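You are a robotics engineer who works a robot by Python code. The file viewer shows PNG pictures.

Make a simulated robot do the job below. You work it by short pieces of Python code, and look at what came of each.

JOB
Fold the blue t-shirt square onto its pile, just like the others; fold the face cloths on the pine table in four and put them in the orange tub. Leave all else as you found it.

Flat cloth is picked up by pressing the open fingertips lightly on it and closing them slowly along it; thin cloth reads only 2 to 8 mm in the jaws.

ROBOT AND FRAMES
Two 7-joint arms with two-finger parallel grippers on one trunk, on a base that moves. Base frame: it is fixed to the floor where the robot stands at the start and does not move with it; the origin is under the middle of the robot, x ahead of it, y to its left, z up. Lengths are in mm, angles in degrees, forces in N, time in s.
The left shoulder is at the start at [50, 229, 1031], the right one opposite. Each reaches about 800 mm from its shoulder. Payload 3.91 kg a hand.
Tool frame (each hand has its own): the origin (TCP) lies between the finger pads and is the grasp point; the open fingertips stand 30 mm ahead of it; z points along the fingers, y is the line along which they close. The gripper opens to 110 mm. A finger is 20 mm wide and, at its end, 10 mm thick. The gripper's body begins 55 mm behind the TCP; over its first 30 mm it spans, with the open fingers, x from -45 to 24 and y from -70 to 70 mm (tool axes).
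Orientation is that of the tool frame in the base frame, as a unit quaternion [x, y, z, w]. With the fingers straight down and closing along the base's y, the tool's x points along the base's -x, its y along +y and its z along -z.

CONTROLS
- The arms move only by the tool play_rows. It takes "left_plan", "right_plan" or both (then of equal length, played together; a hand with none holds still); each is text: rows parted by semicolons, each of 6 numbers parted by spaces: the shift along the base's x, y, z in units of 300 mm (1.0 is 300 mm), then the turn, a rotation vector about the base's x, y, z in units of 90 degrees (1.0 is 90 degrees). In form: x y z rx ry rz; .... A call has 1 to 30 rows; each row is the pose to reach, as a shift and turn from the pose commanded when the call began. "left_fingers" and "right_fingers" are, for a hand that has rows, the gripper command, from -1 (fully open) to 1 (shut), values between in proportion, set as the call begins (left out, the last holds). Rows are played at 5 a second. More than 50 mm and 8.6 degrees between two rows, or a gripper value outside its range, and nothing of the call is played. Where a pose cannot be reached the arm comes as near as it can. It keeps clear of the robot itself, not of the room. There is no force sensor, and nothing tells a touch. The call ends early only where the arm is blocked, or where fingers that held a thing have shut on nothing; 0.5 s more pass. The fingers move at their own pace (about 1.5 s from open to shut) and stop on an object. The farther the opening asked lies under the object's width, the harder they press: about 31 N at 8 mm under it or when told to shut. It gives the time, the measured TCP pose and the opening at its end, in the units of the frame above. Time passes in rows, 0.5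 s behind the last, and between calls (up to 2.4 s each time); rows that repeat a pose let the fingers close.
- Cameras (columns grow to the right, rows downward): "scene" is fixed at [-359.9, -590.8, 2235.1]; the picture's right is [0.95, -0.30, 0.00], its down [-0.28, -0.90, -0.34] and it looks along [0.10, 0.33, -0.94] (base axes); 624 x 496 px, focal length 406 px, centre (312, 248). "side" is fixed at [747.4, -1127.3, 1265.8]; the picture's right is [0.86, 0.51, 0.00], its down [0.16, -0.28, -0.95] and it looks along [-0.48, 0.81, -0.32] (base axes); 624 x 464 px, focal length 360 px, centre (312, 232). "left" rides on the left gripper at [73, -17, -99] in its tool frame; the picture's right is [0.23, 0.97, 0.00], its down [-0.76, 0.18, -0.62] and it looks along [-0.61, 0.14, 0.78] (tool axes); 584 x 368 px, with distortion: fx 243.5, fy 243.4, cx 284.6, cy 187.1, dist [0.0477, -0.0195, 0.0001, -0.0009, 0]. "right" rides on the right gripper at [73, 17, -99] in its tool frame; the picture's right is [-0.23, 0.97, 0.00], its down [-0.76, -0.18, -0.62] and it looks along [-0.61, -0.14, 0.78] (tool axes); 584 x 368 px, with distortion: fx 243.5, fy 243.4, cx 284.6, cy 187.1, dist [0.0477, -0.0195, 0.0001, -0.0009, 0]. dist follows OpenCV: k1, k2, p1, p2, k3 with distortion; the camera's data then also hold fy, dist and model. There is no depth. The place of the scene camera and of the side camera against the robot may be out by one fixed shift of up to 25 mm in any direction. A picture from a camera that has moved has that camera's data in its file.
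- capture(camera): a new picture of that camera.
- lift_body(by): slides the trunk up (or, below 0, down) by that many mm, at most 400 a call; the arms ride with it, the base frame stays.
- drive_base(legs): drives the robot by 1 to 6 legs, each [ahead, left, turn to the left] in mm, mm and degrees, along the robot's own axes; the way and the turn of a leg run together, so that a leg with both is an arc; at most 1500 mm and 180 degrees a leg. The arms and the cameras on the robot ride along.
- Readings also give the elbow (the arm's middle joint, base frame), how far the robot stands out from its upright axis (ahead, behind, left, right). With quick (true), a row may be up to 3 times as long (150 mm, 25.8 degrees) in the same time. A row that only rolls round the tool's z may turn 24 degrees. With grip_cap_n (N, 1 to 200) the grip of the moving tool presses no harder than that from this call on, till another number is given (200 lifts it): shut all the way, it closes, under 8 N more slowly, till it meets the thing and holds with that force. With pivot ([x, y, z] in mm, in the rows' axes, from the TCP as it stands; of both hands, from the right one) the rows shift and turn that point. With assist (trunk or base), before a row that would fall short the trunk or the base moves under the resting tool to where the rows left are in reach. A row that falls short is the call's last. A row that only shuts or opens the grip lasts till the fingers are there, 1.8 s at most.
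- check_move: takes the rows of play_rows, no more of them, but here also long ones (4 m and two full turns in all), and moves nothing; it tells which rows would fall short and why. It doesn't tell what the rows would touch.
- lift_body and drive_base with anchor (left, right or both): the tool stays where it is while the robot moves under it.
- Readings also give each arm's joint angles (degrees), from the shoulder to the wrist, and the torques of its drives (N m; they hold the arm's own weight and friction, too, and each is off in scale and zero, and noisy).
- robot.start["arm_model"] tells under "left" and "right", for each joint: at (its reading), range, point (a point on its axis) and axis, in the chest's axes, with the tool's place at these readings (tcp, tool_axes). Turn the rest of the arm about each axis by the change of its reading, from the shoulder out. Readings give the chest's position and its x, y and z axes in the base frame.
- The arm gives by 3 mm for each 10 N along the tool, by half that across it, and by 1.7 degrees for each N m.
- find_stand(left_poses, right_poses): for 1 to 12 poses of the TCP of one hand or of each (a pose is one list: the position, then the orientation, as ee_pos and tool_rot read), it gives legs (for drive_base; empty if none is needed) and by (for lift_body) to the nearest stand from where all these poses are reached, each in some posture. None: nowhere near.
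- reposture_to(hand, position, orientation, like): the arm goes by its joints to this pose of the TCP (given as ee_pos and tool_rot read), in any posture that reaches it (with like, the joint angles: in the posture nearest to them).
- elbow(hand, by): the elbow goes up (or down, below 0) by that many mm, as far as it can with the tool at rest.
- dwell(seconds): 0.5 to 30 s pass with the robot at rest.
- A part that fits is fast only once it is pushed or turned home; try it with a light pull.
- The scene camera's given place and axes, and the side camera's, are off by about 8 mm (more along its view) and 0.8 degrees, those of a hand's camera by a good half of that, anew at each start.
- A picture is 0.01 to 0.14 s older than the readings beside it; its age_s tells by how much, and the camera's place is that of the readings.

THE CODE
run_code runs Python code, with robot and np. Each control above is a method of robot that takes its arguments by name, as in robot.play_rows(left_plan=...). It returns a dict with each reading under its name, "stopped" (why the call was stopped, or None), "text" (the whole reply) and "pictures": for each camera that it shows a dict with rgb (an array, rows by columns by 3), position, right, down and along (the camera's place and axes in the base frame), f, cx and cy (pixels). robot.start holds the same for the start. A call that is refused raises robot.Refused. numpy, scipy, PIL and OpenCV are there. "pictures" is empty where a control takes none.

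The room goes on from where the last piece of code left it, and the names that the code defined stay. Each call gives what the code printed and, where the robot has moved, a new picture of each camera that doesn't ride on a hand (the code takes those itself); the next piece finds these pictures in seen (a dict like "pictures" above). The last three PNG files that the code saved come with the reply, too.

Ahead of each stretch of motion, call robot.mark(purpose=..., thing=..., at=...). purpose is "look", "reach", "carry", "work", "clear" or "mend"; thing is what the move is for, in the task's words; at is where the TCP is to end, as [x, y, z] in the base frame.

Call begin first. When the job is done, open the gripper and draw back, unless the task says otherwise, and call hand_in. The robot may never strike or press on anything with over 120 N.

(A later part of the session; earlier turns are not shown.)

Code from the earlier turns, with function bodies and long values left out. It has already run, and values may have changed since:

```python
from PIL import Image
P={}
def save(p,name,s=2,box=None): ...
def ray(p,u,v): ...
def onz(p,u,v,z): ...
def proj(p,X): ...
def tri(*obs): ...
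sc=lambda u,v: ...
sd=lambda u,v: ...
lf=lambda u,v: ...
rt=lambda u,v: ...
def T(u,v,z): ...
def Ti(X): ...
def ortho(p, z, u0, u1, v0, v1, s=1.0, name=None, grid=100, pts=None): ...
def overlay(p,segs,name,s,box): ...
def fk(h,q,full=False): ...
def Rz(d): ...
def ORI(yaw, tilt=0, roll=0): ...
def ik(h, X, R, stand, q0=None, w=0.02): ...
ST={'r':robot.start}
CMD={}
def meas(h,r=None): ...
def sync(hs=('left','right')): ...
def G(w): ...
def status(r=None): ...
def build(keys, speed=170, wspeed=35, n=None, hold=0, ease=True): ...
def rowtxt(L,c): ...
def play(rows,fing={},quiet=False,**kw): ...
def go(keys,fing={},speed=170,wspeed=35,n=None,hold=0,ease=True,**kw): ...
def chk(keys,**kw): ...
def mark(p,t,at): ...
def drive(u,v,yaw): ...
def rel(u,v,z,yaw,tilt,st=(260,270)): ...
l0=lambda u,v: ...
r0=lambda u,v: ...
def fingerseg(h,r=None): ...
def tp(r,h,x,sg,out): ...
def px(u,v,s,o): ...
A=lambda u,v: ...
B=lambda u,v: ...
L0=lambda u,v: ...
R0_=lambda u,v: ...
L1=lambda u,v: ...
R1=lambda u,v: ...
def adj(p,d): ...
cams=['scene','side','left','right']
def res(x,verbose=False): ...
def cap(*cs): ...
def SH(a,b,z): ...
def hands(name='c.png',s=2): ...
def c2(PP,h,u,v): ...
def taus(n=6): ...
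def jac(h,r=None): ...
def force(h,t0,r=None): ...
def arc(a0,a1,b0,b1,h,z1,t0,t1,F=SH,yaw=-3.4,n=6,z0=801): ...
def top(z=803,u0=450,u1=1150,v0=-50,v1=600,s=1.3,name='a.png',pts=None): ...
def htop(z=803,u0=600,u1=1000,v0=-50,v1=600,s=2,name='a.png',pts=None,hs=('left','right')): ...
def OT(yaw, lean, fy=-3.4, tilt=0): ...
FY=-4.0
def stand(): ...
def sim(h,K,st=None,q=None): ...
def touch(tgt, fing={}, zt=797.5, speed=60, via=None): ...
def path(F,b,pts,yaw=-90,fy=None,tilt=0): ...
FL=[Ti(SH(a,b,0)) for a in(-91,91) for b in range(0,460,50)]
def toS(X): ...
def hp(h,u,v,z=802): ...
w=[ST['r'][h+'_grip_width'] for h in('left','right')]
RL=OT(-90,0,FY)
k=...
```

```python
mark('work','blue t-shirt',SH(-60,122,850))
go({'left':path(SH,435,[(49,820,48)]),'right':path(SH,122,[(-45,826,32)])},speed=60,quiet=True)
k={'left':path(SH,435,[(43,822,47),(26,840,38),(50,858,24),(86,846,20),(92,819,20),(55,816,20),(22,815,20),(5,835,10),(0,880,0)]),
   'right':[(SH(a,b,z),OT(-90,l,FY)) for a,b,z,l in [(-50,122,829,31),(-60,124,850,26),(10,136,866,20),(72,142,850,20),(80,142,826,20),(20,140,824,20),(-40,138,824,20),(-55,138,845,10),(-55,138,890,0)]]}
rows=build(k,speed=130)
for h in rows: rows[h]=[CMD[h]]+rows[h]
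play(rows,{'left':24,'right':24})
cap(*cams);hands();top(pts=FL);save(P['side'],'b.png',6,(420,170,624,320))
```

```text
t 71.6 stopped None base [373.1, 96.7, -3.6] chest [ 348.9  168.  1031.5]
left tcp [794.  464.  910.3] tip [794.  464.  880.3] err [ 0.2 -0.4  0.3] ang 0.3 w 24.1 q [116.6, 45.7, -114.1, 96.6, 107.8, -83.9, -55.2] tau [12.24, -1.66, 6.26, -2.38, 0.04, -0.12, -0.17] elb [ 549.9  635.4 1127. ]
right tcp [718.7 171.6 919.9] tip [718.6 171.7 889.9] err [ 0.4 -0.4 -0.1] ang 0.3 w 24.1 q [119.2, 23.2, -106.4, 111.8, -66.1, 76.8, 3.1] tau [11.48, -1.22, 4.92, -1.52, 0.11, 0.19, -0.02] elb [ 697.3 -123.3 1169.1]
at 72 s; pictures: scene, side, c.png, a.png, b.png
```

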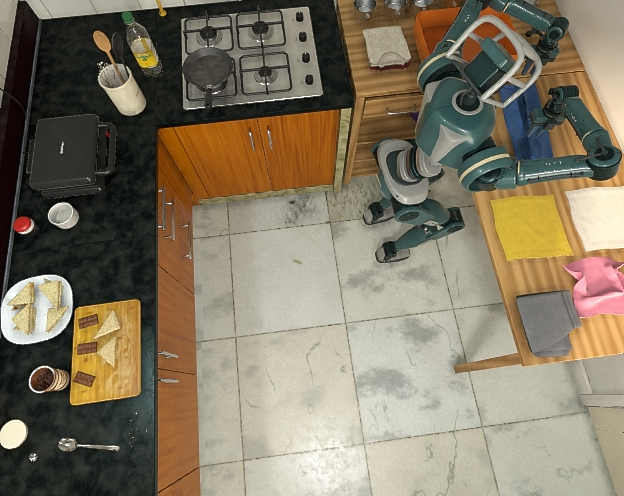

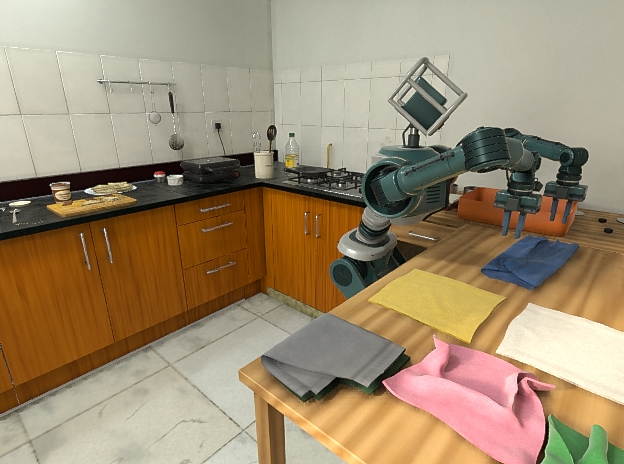

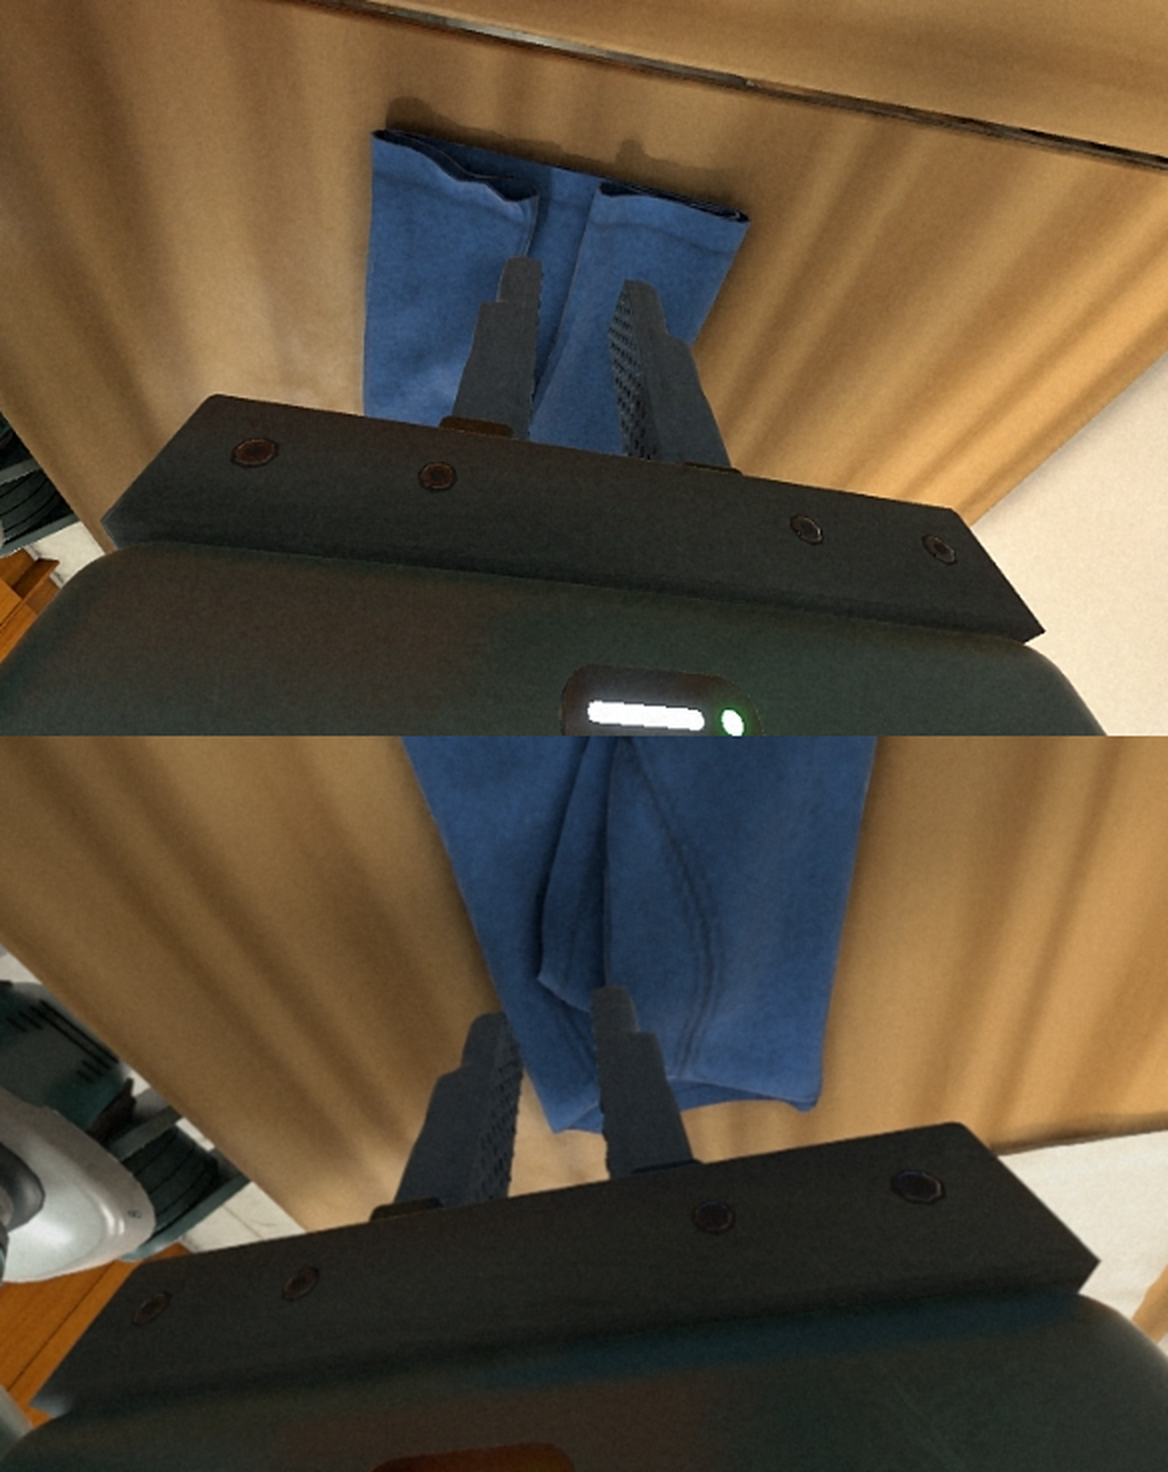

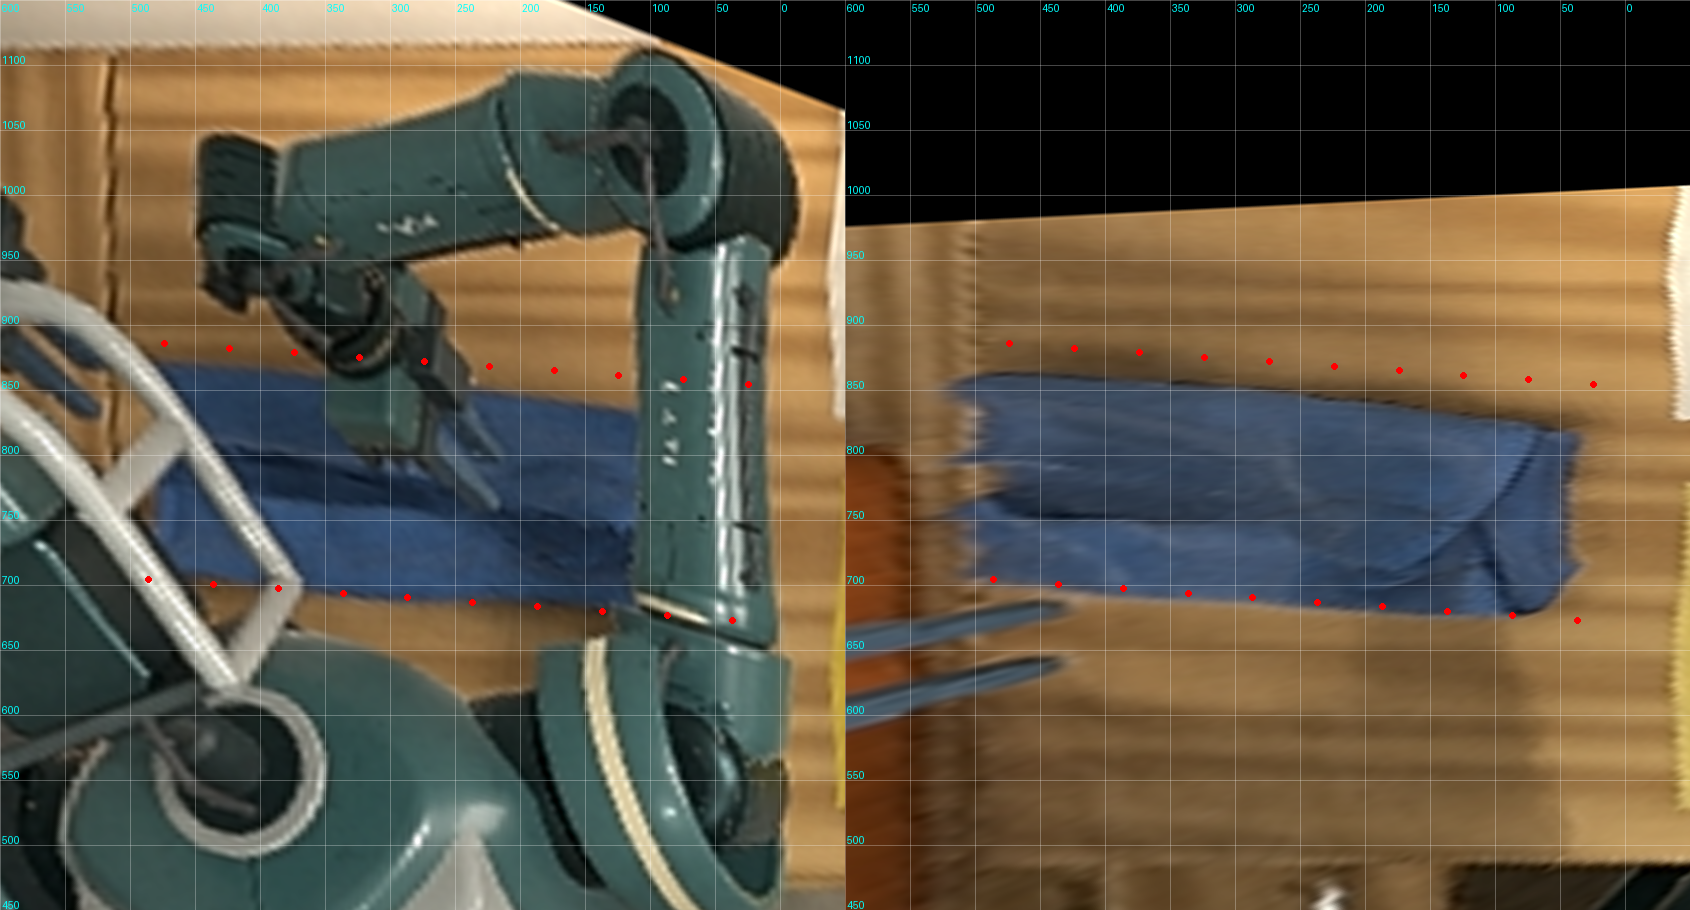

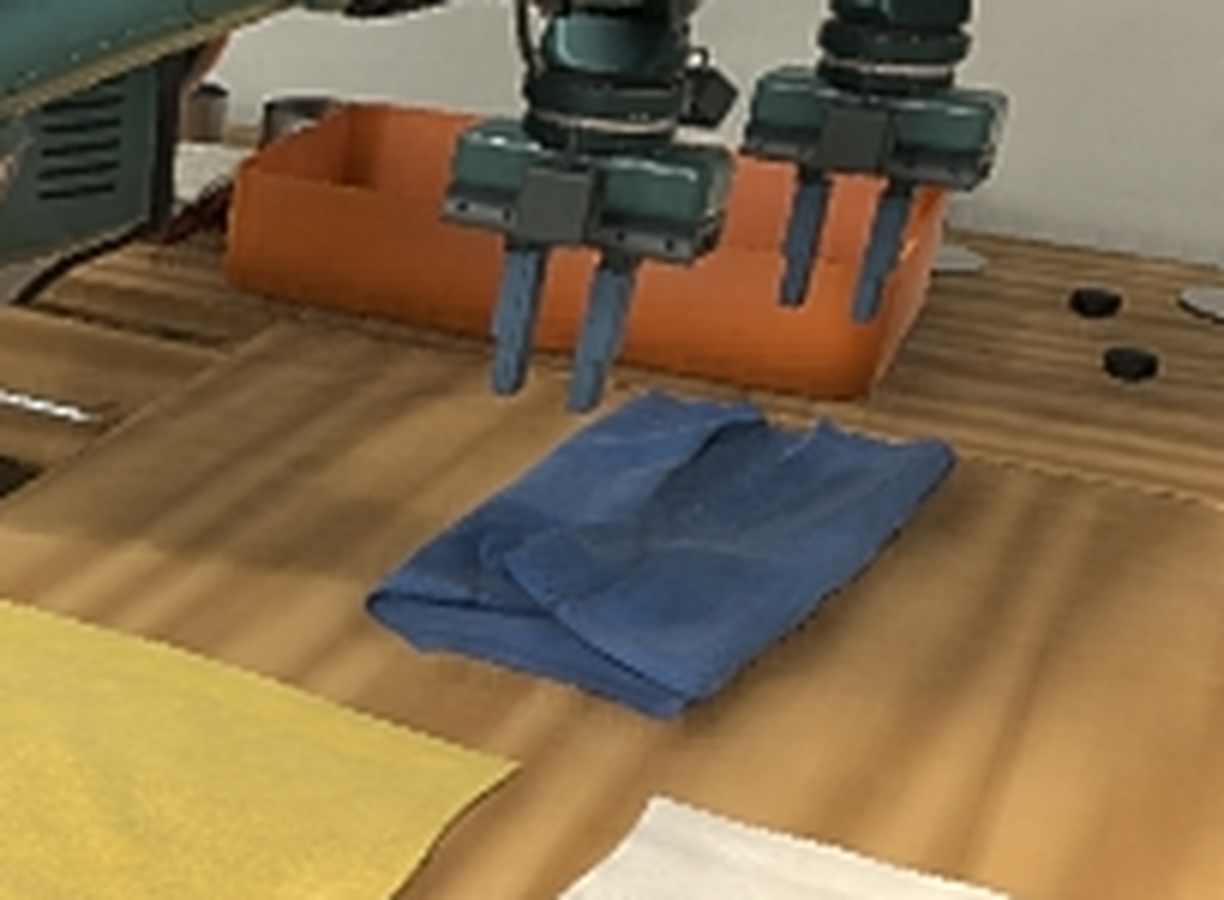

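```python
save(P['right'],'a.png',6,(190,0,450,220))
save(P['side'],'b.png',13,(475,228,590,298))
htop(806,640,920,-20,520,s=2.6,name='c.png',pts=FL)
```

```text
at 72 s; pictures: a.png, b.png, c.png
```

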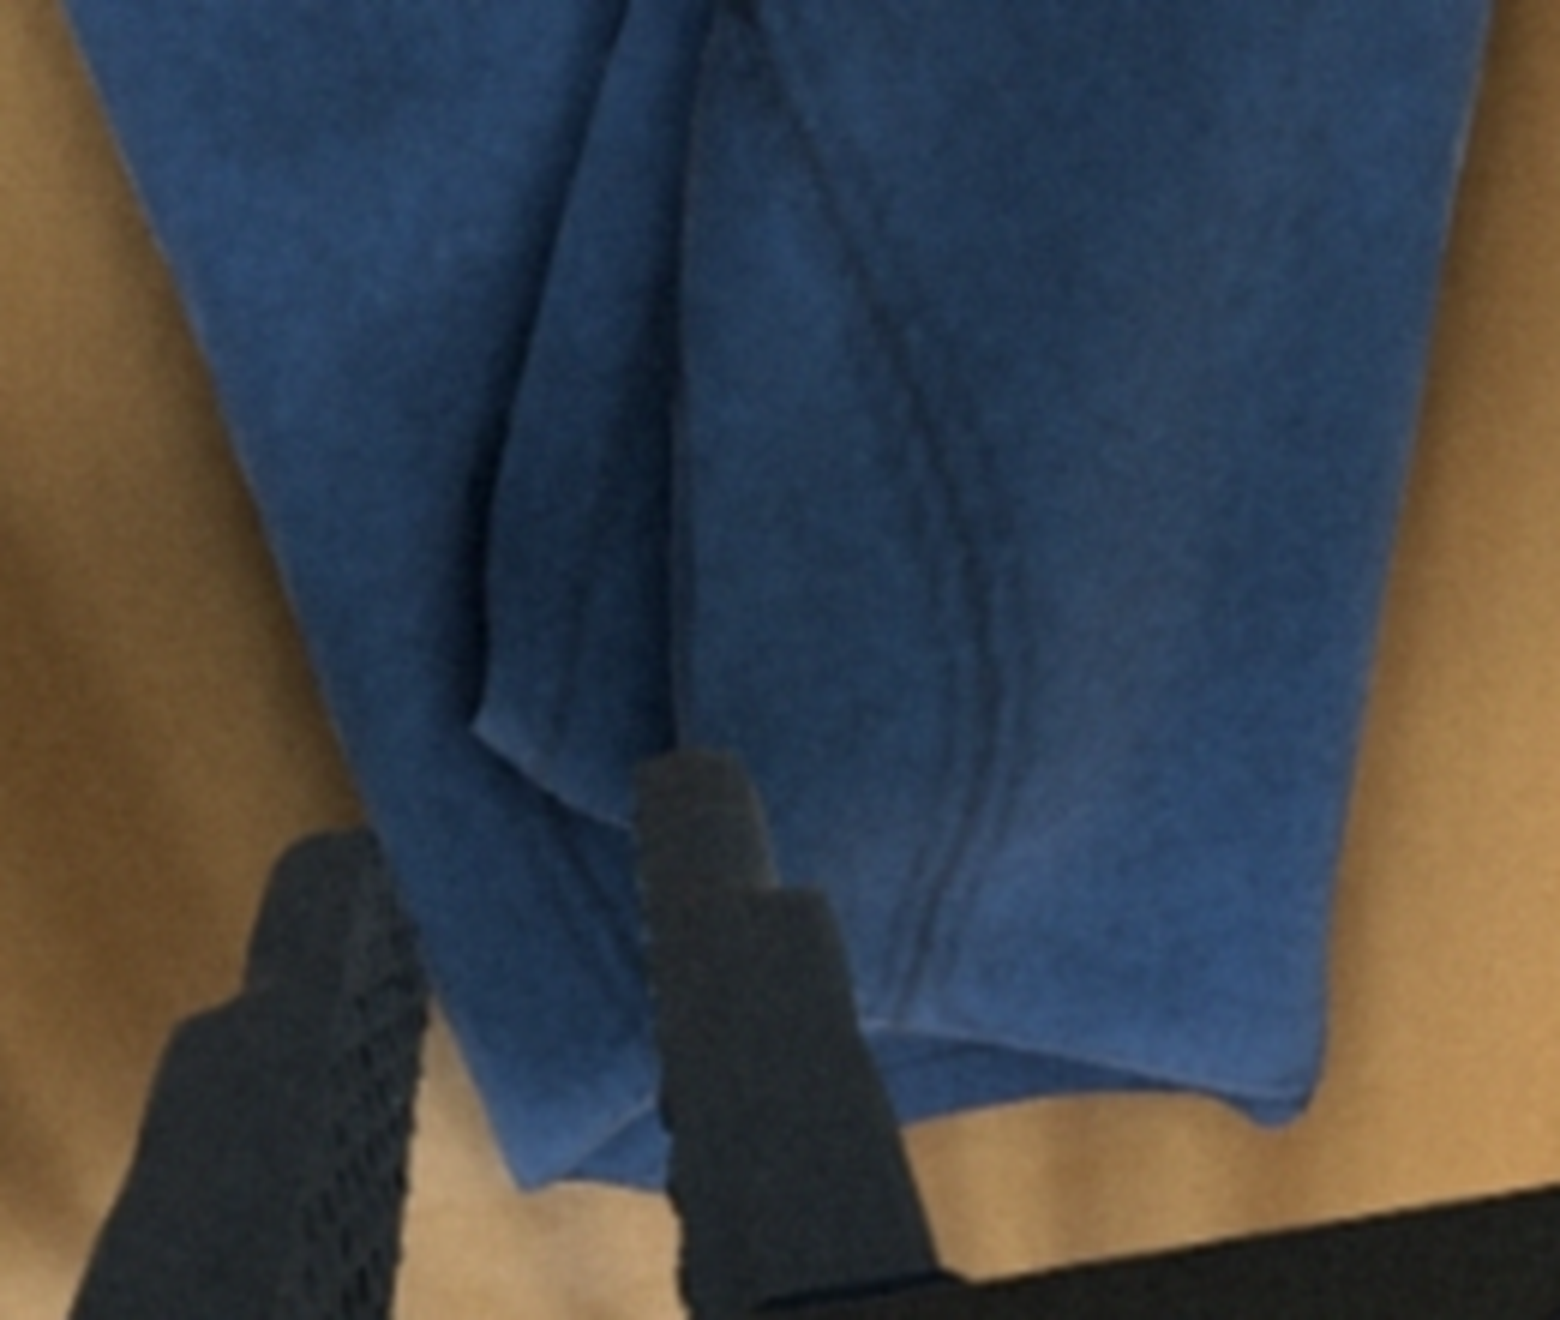

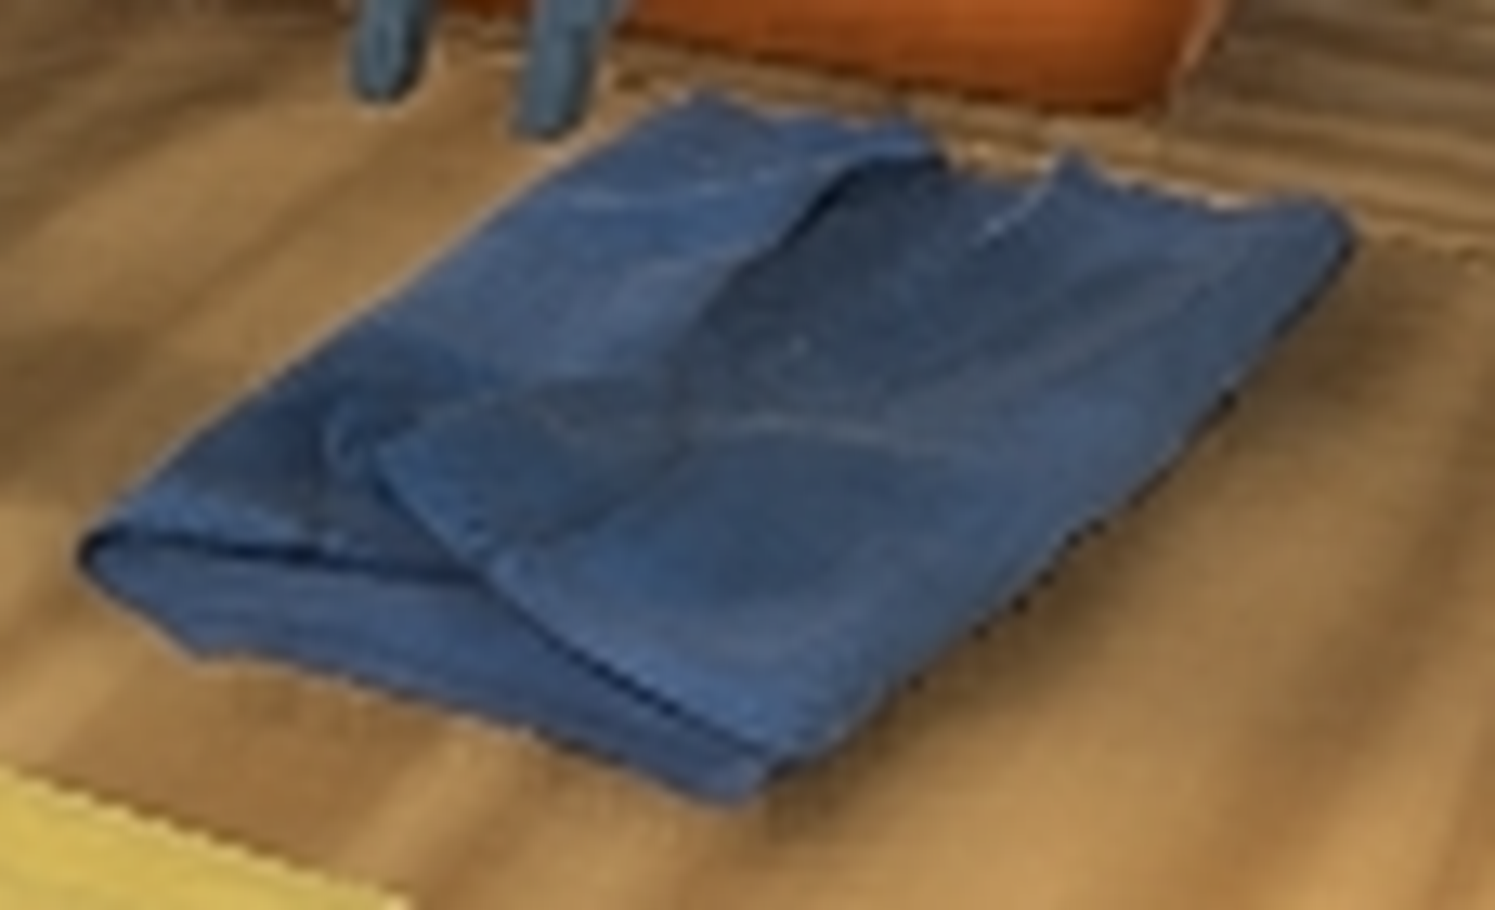

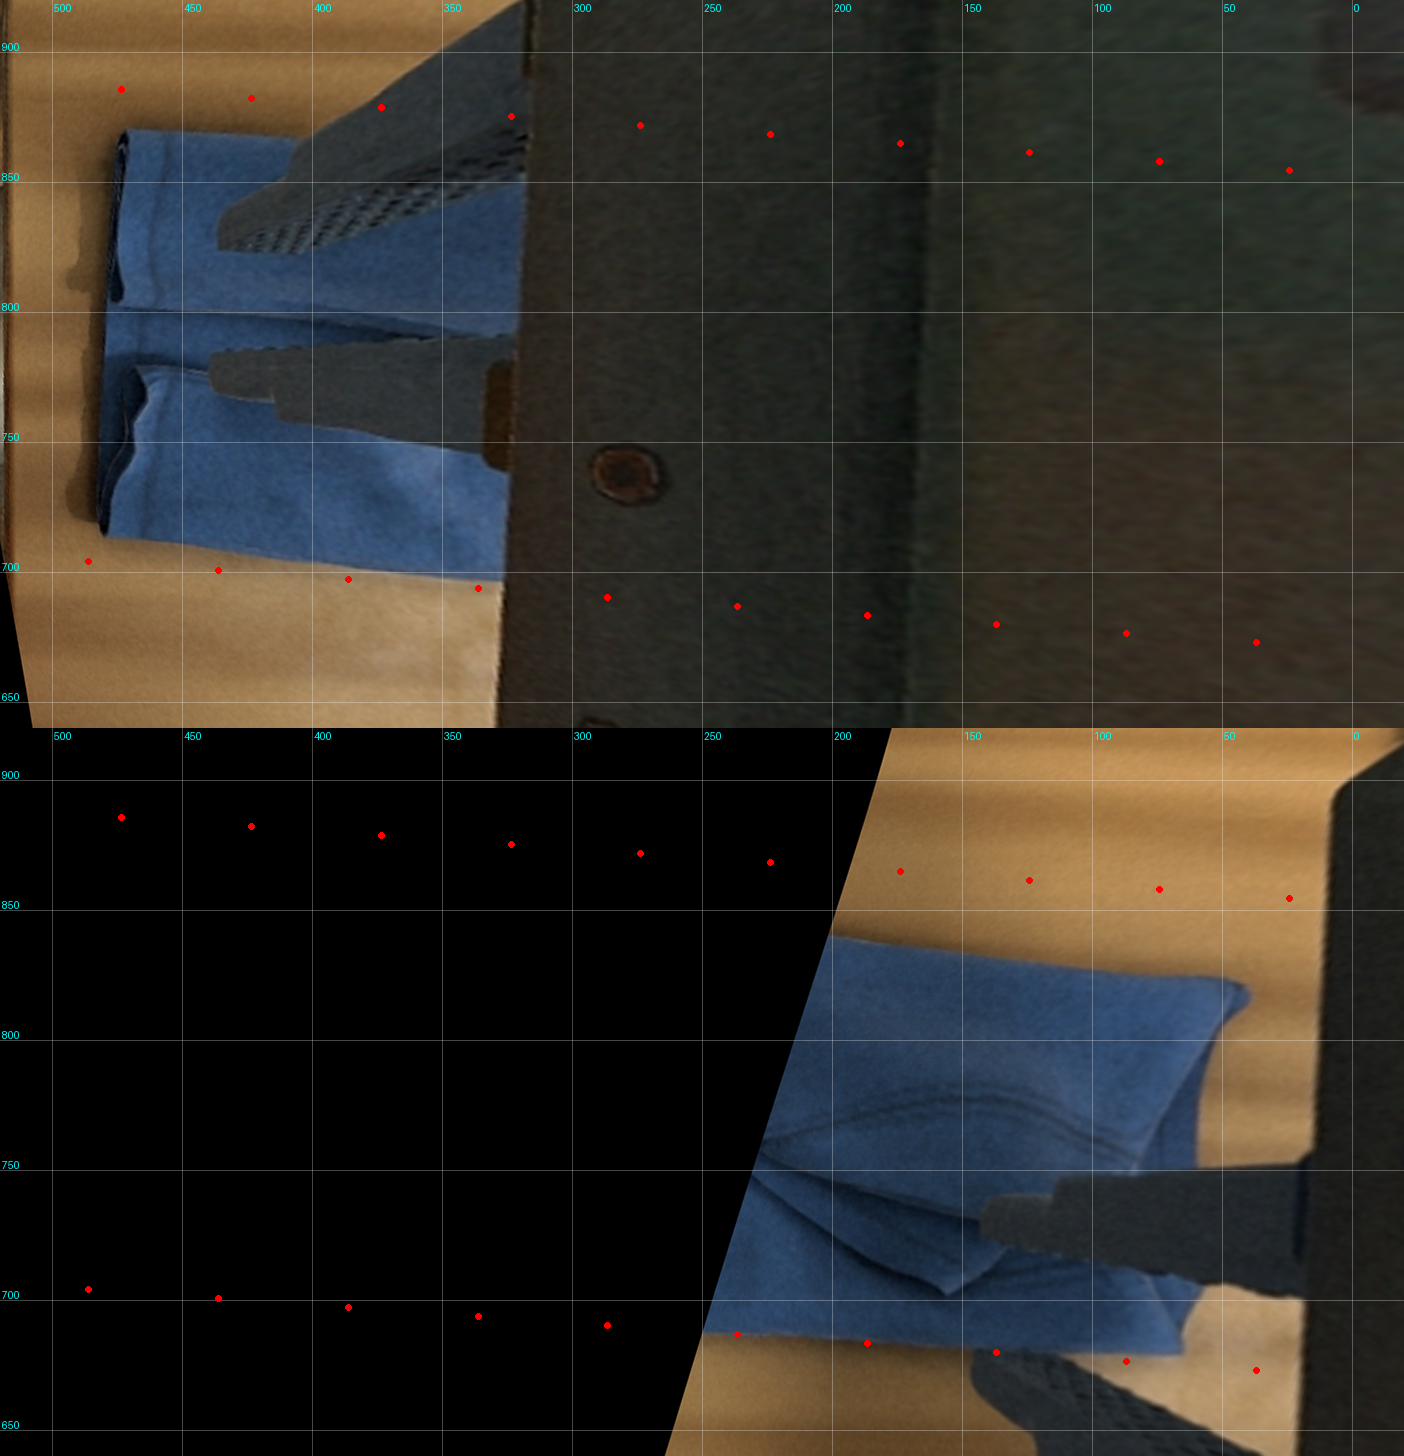

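```python
R6=lambda u,v:(P['right'],)+px(u,v,6,(190,0));S13=lambda u,v:(P['side'],)+px(u,v,13,(475,228))
for n,o in [('tip',[R6(475,725),S13(330,420)]),('crease end',[R6(690,830),S13(378,462)]),('seam end',[R6(895,1018),S13(520,575)]),('neckF',[R6(1275,1128),S13(730,805)]),('nearfold',[R6(525,1190),S13(85,555)])]:
    X,e=tri(*o);print(n,Ti(X),toS(X),e)
```

```text
tip [704.1 159.5 814. ] [-68.3 124.5] [0.0, 0.0]
crease end [725.4 134.2 816.5] [-45.2 100.8] [4.5, 4.5]
seam end [757.2  92.5 816.4] [-10.6  61.4] [3.6, 3.6]
neckF [816.1  36.3 803.3] [52.1  9.5] [0.7, 0.7]
nearfold [680.5  65.5 805.7] [-85.2  29.1] [0.7, 0.7]
at 72 s; pictures: none, as the robot has not moved
```

```python
mark('mend','blue t-shirt',SH(-52,132,839))
RR=OT(-90,0,FY)
go({'right':[(SH(-51,132,830),RR),(SH(-51,132,809.5),RR)]},{'right':46},speed=110,quiet=True)
cap('right');save(P['right'],'a.png',2)
go({'right':[(SH(-42,132,809.5),RR)]},{'right':0},n=4,ease=False,hold=2)
cap('right');save(P['right'],'b.png',2)
if ST['r']['right_grip_width']>1.5:
    go({'right':[(SH(-15,132,840),RR)]},speed=80)
cap('right','side');Image.fromarray(np.vstack([np.array(Image.fromarray(P['right']['rgb']).resize((1168,736))),np.array(Image.fromarray(P['side']['rgb']).crop((460,215,606,307)).resize((1168,736),Image.LANCZOS))])).save('c.png')
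```

```text
t 75.2 stopped None base [373.1, 96.7, -3.6] chest [ 348.7  168.  1031.6]
left tcp [794.  464.2 910.1] tip [793.9 464.2 880.1] err [ 0.2 -0.2  0.1] ang 0.3 w 24.1 q [116.6, 45.7, -114.2, 96.6, 107.8, -83.8, -55.1] tau [12.19, -1.44, 6.18, -2.22, 0.05, -0.14, -0.21] elb [ 548.8  635.5 1127.1]
right tcp [731.5 165.6 839.3] tip [731.6 165.5 809.3] err [ 0.7  0.5 -0.2] ang 0.3 w 23.1 q [111.7, 22.0, -114.0, 112.0, -76.2, 69.0, 4.5] tau [11.52, -0.75, 4.38, -1.15, 0.24, 0.13, 0.09] elb [ 714.1 -116.  1133.1]
t 77.1 stopped None base [373.1, 96.7, -3.6] chest [ 348.8  168.1 1031.6]
left tcp [794.  464.2 910. ] tip [793.9 464.2 880. ] err [ 0.2 -0.2  0. ] ang 0.3 w 24.1 q [116.6, 45.7, -114.2, 96.6, 107.8, -83.8, -55.1] tau [12.22, -1.5, 6.29, -2.2, 0.07, -0.14, -0.22] elb [ 548.8  635.5 1127.1]
right tcp [758.5 163.6 869.9] tip [758.6 163.6 839.9] err [ 0.8  0.4 -0.1] ang 0.3 w 3.1 q [113.4, 23.2, -111.5, 106.8, -72.4, 73.3, -1.6] tau [12.28, -1.23, 5.09, -1.34, 0.12, 0.18, 0.12] elb [ 710.4 -121.7 1141. ]
at 77 s; pictures: scene, side, a.png, b.png, c.png
```

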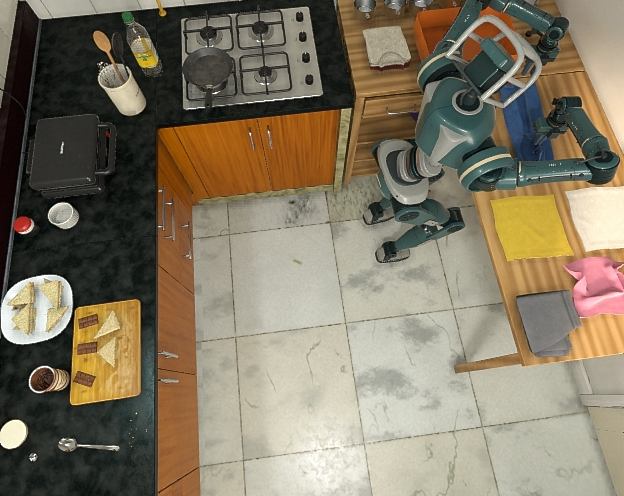

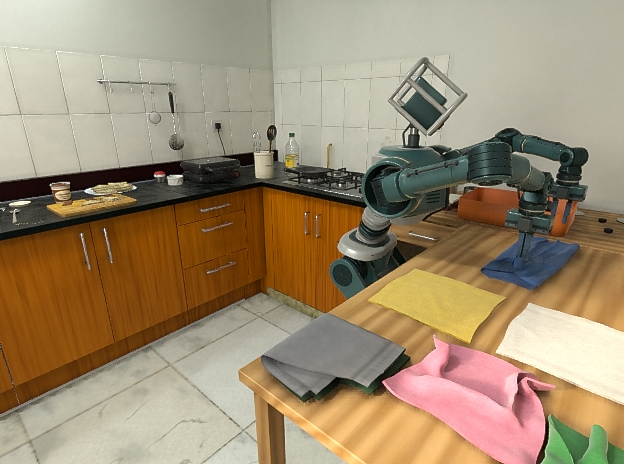

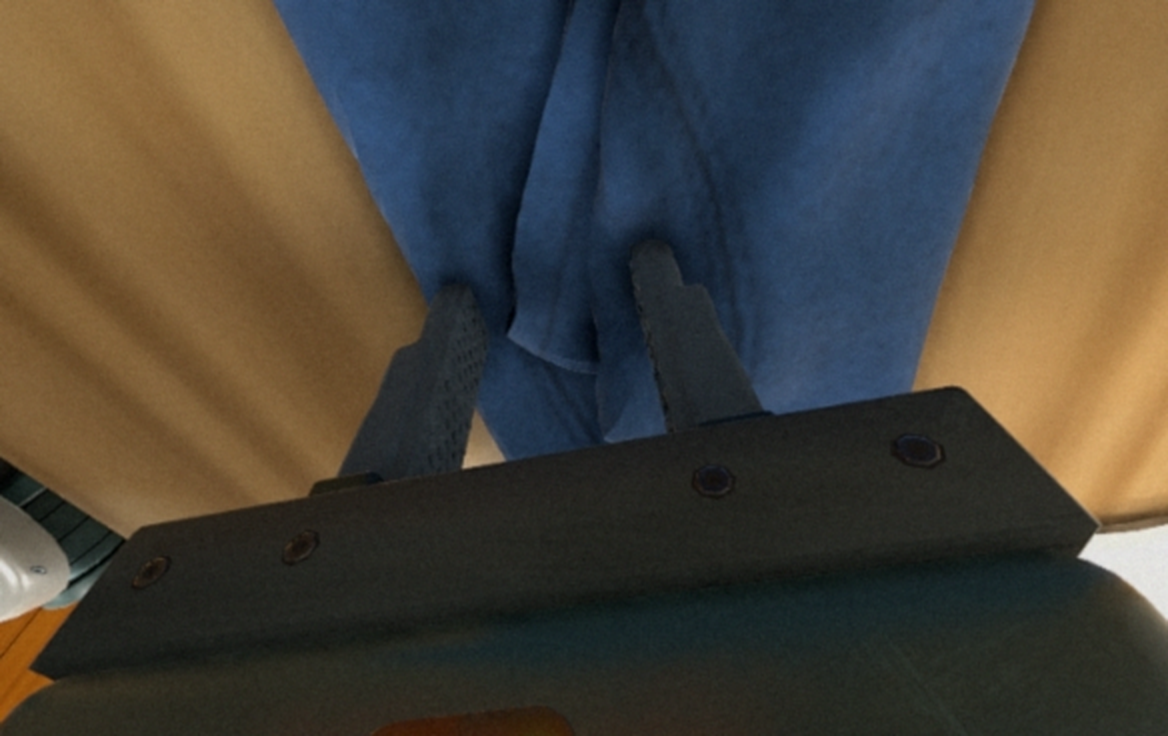

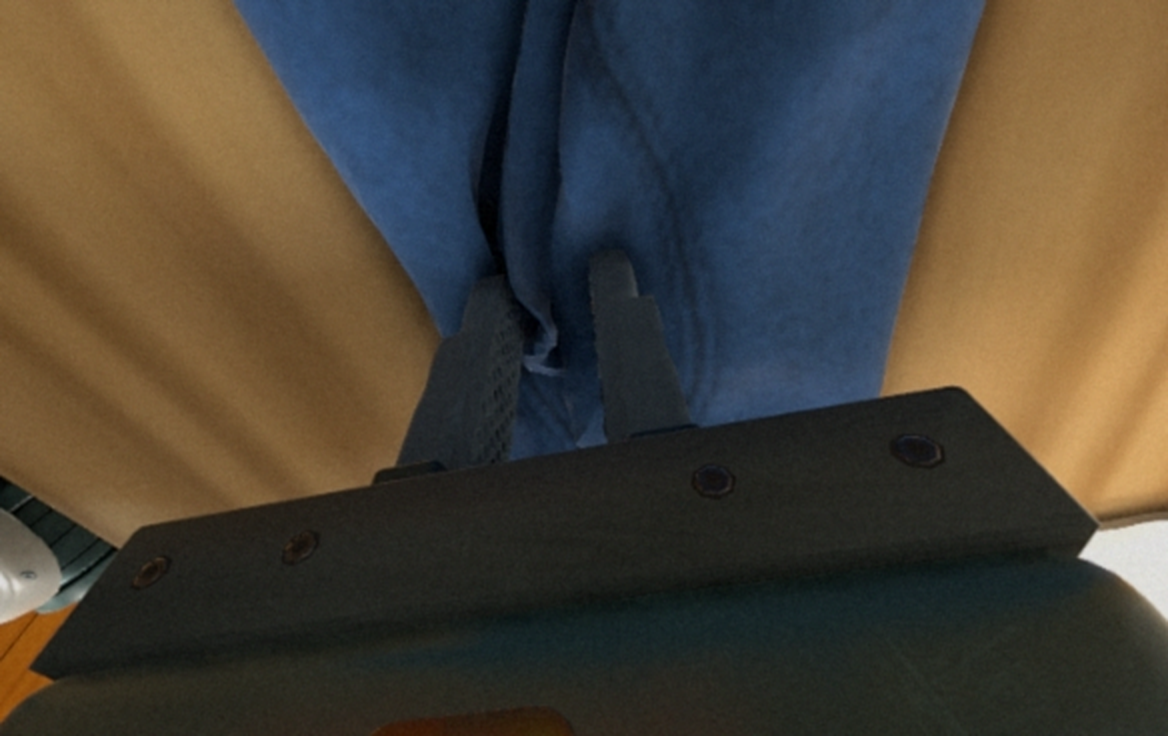

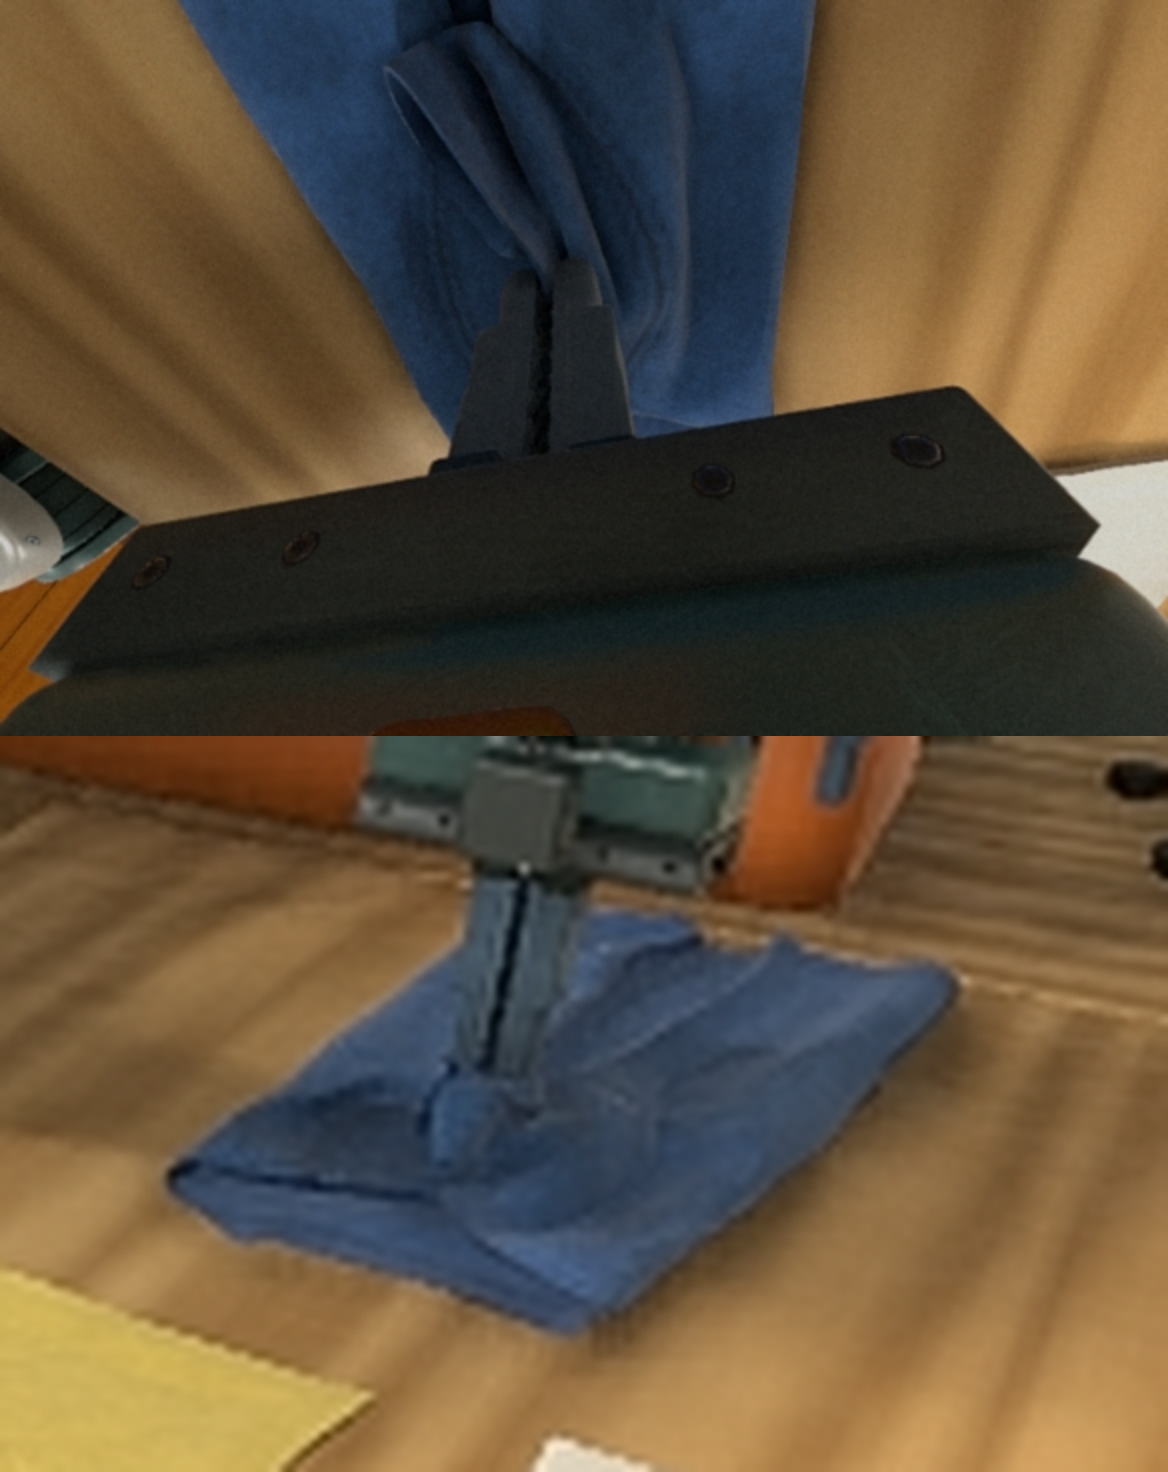

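```python
mark('mend','blue t-shirt',SH(130,125,940))
k={'right':[(SH(a,b,z),OT(-90,0,FY)) for a,b,z in [(35,130,920),(75,127,952),(135,125,908)]]}
chk(k);go(k,speed=120)
cap(*cams);hands();top(pts=FL);save(P['side'],'b.png',6,(420,170,624,320))
```

```text
every row is in reach
t 80.0 stopped None base [373.1, 96.7, -3.6] chest [ 348.7  168.  1031.6]
left tcp [794.  464.2 910.1] tip [794.  464.3 880.1] err [ 0.2 -0.2  0.1] ang 0.2 w 24.1 q [116.6, 45.7, -114.2, 96.6, 107.8, -83.8, -55.1] tau [11.97, -1.41, 6.3, -2.26, 0.06, -0.13, -0.23] elb [ 548.8  635.5 1127.1]
right tcp [906.9 145.7 937.5] tip [906.9 145.6 907.5] err [-0.  -0.1 -0.5] ang 0.3 w 3.1 q [111.1, 17.0, -108.1, 68.2, -67.3, 87.3, -31.1] tau [15.99, -0.07, 4.67, -1.12, 0.08, 0.03, 0.11] elb [ 719.2  -88.4 1134.9]
at 80 s; pictures: scene, side, c.png, a.png, b.png
```

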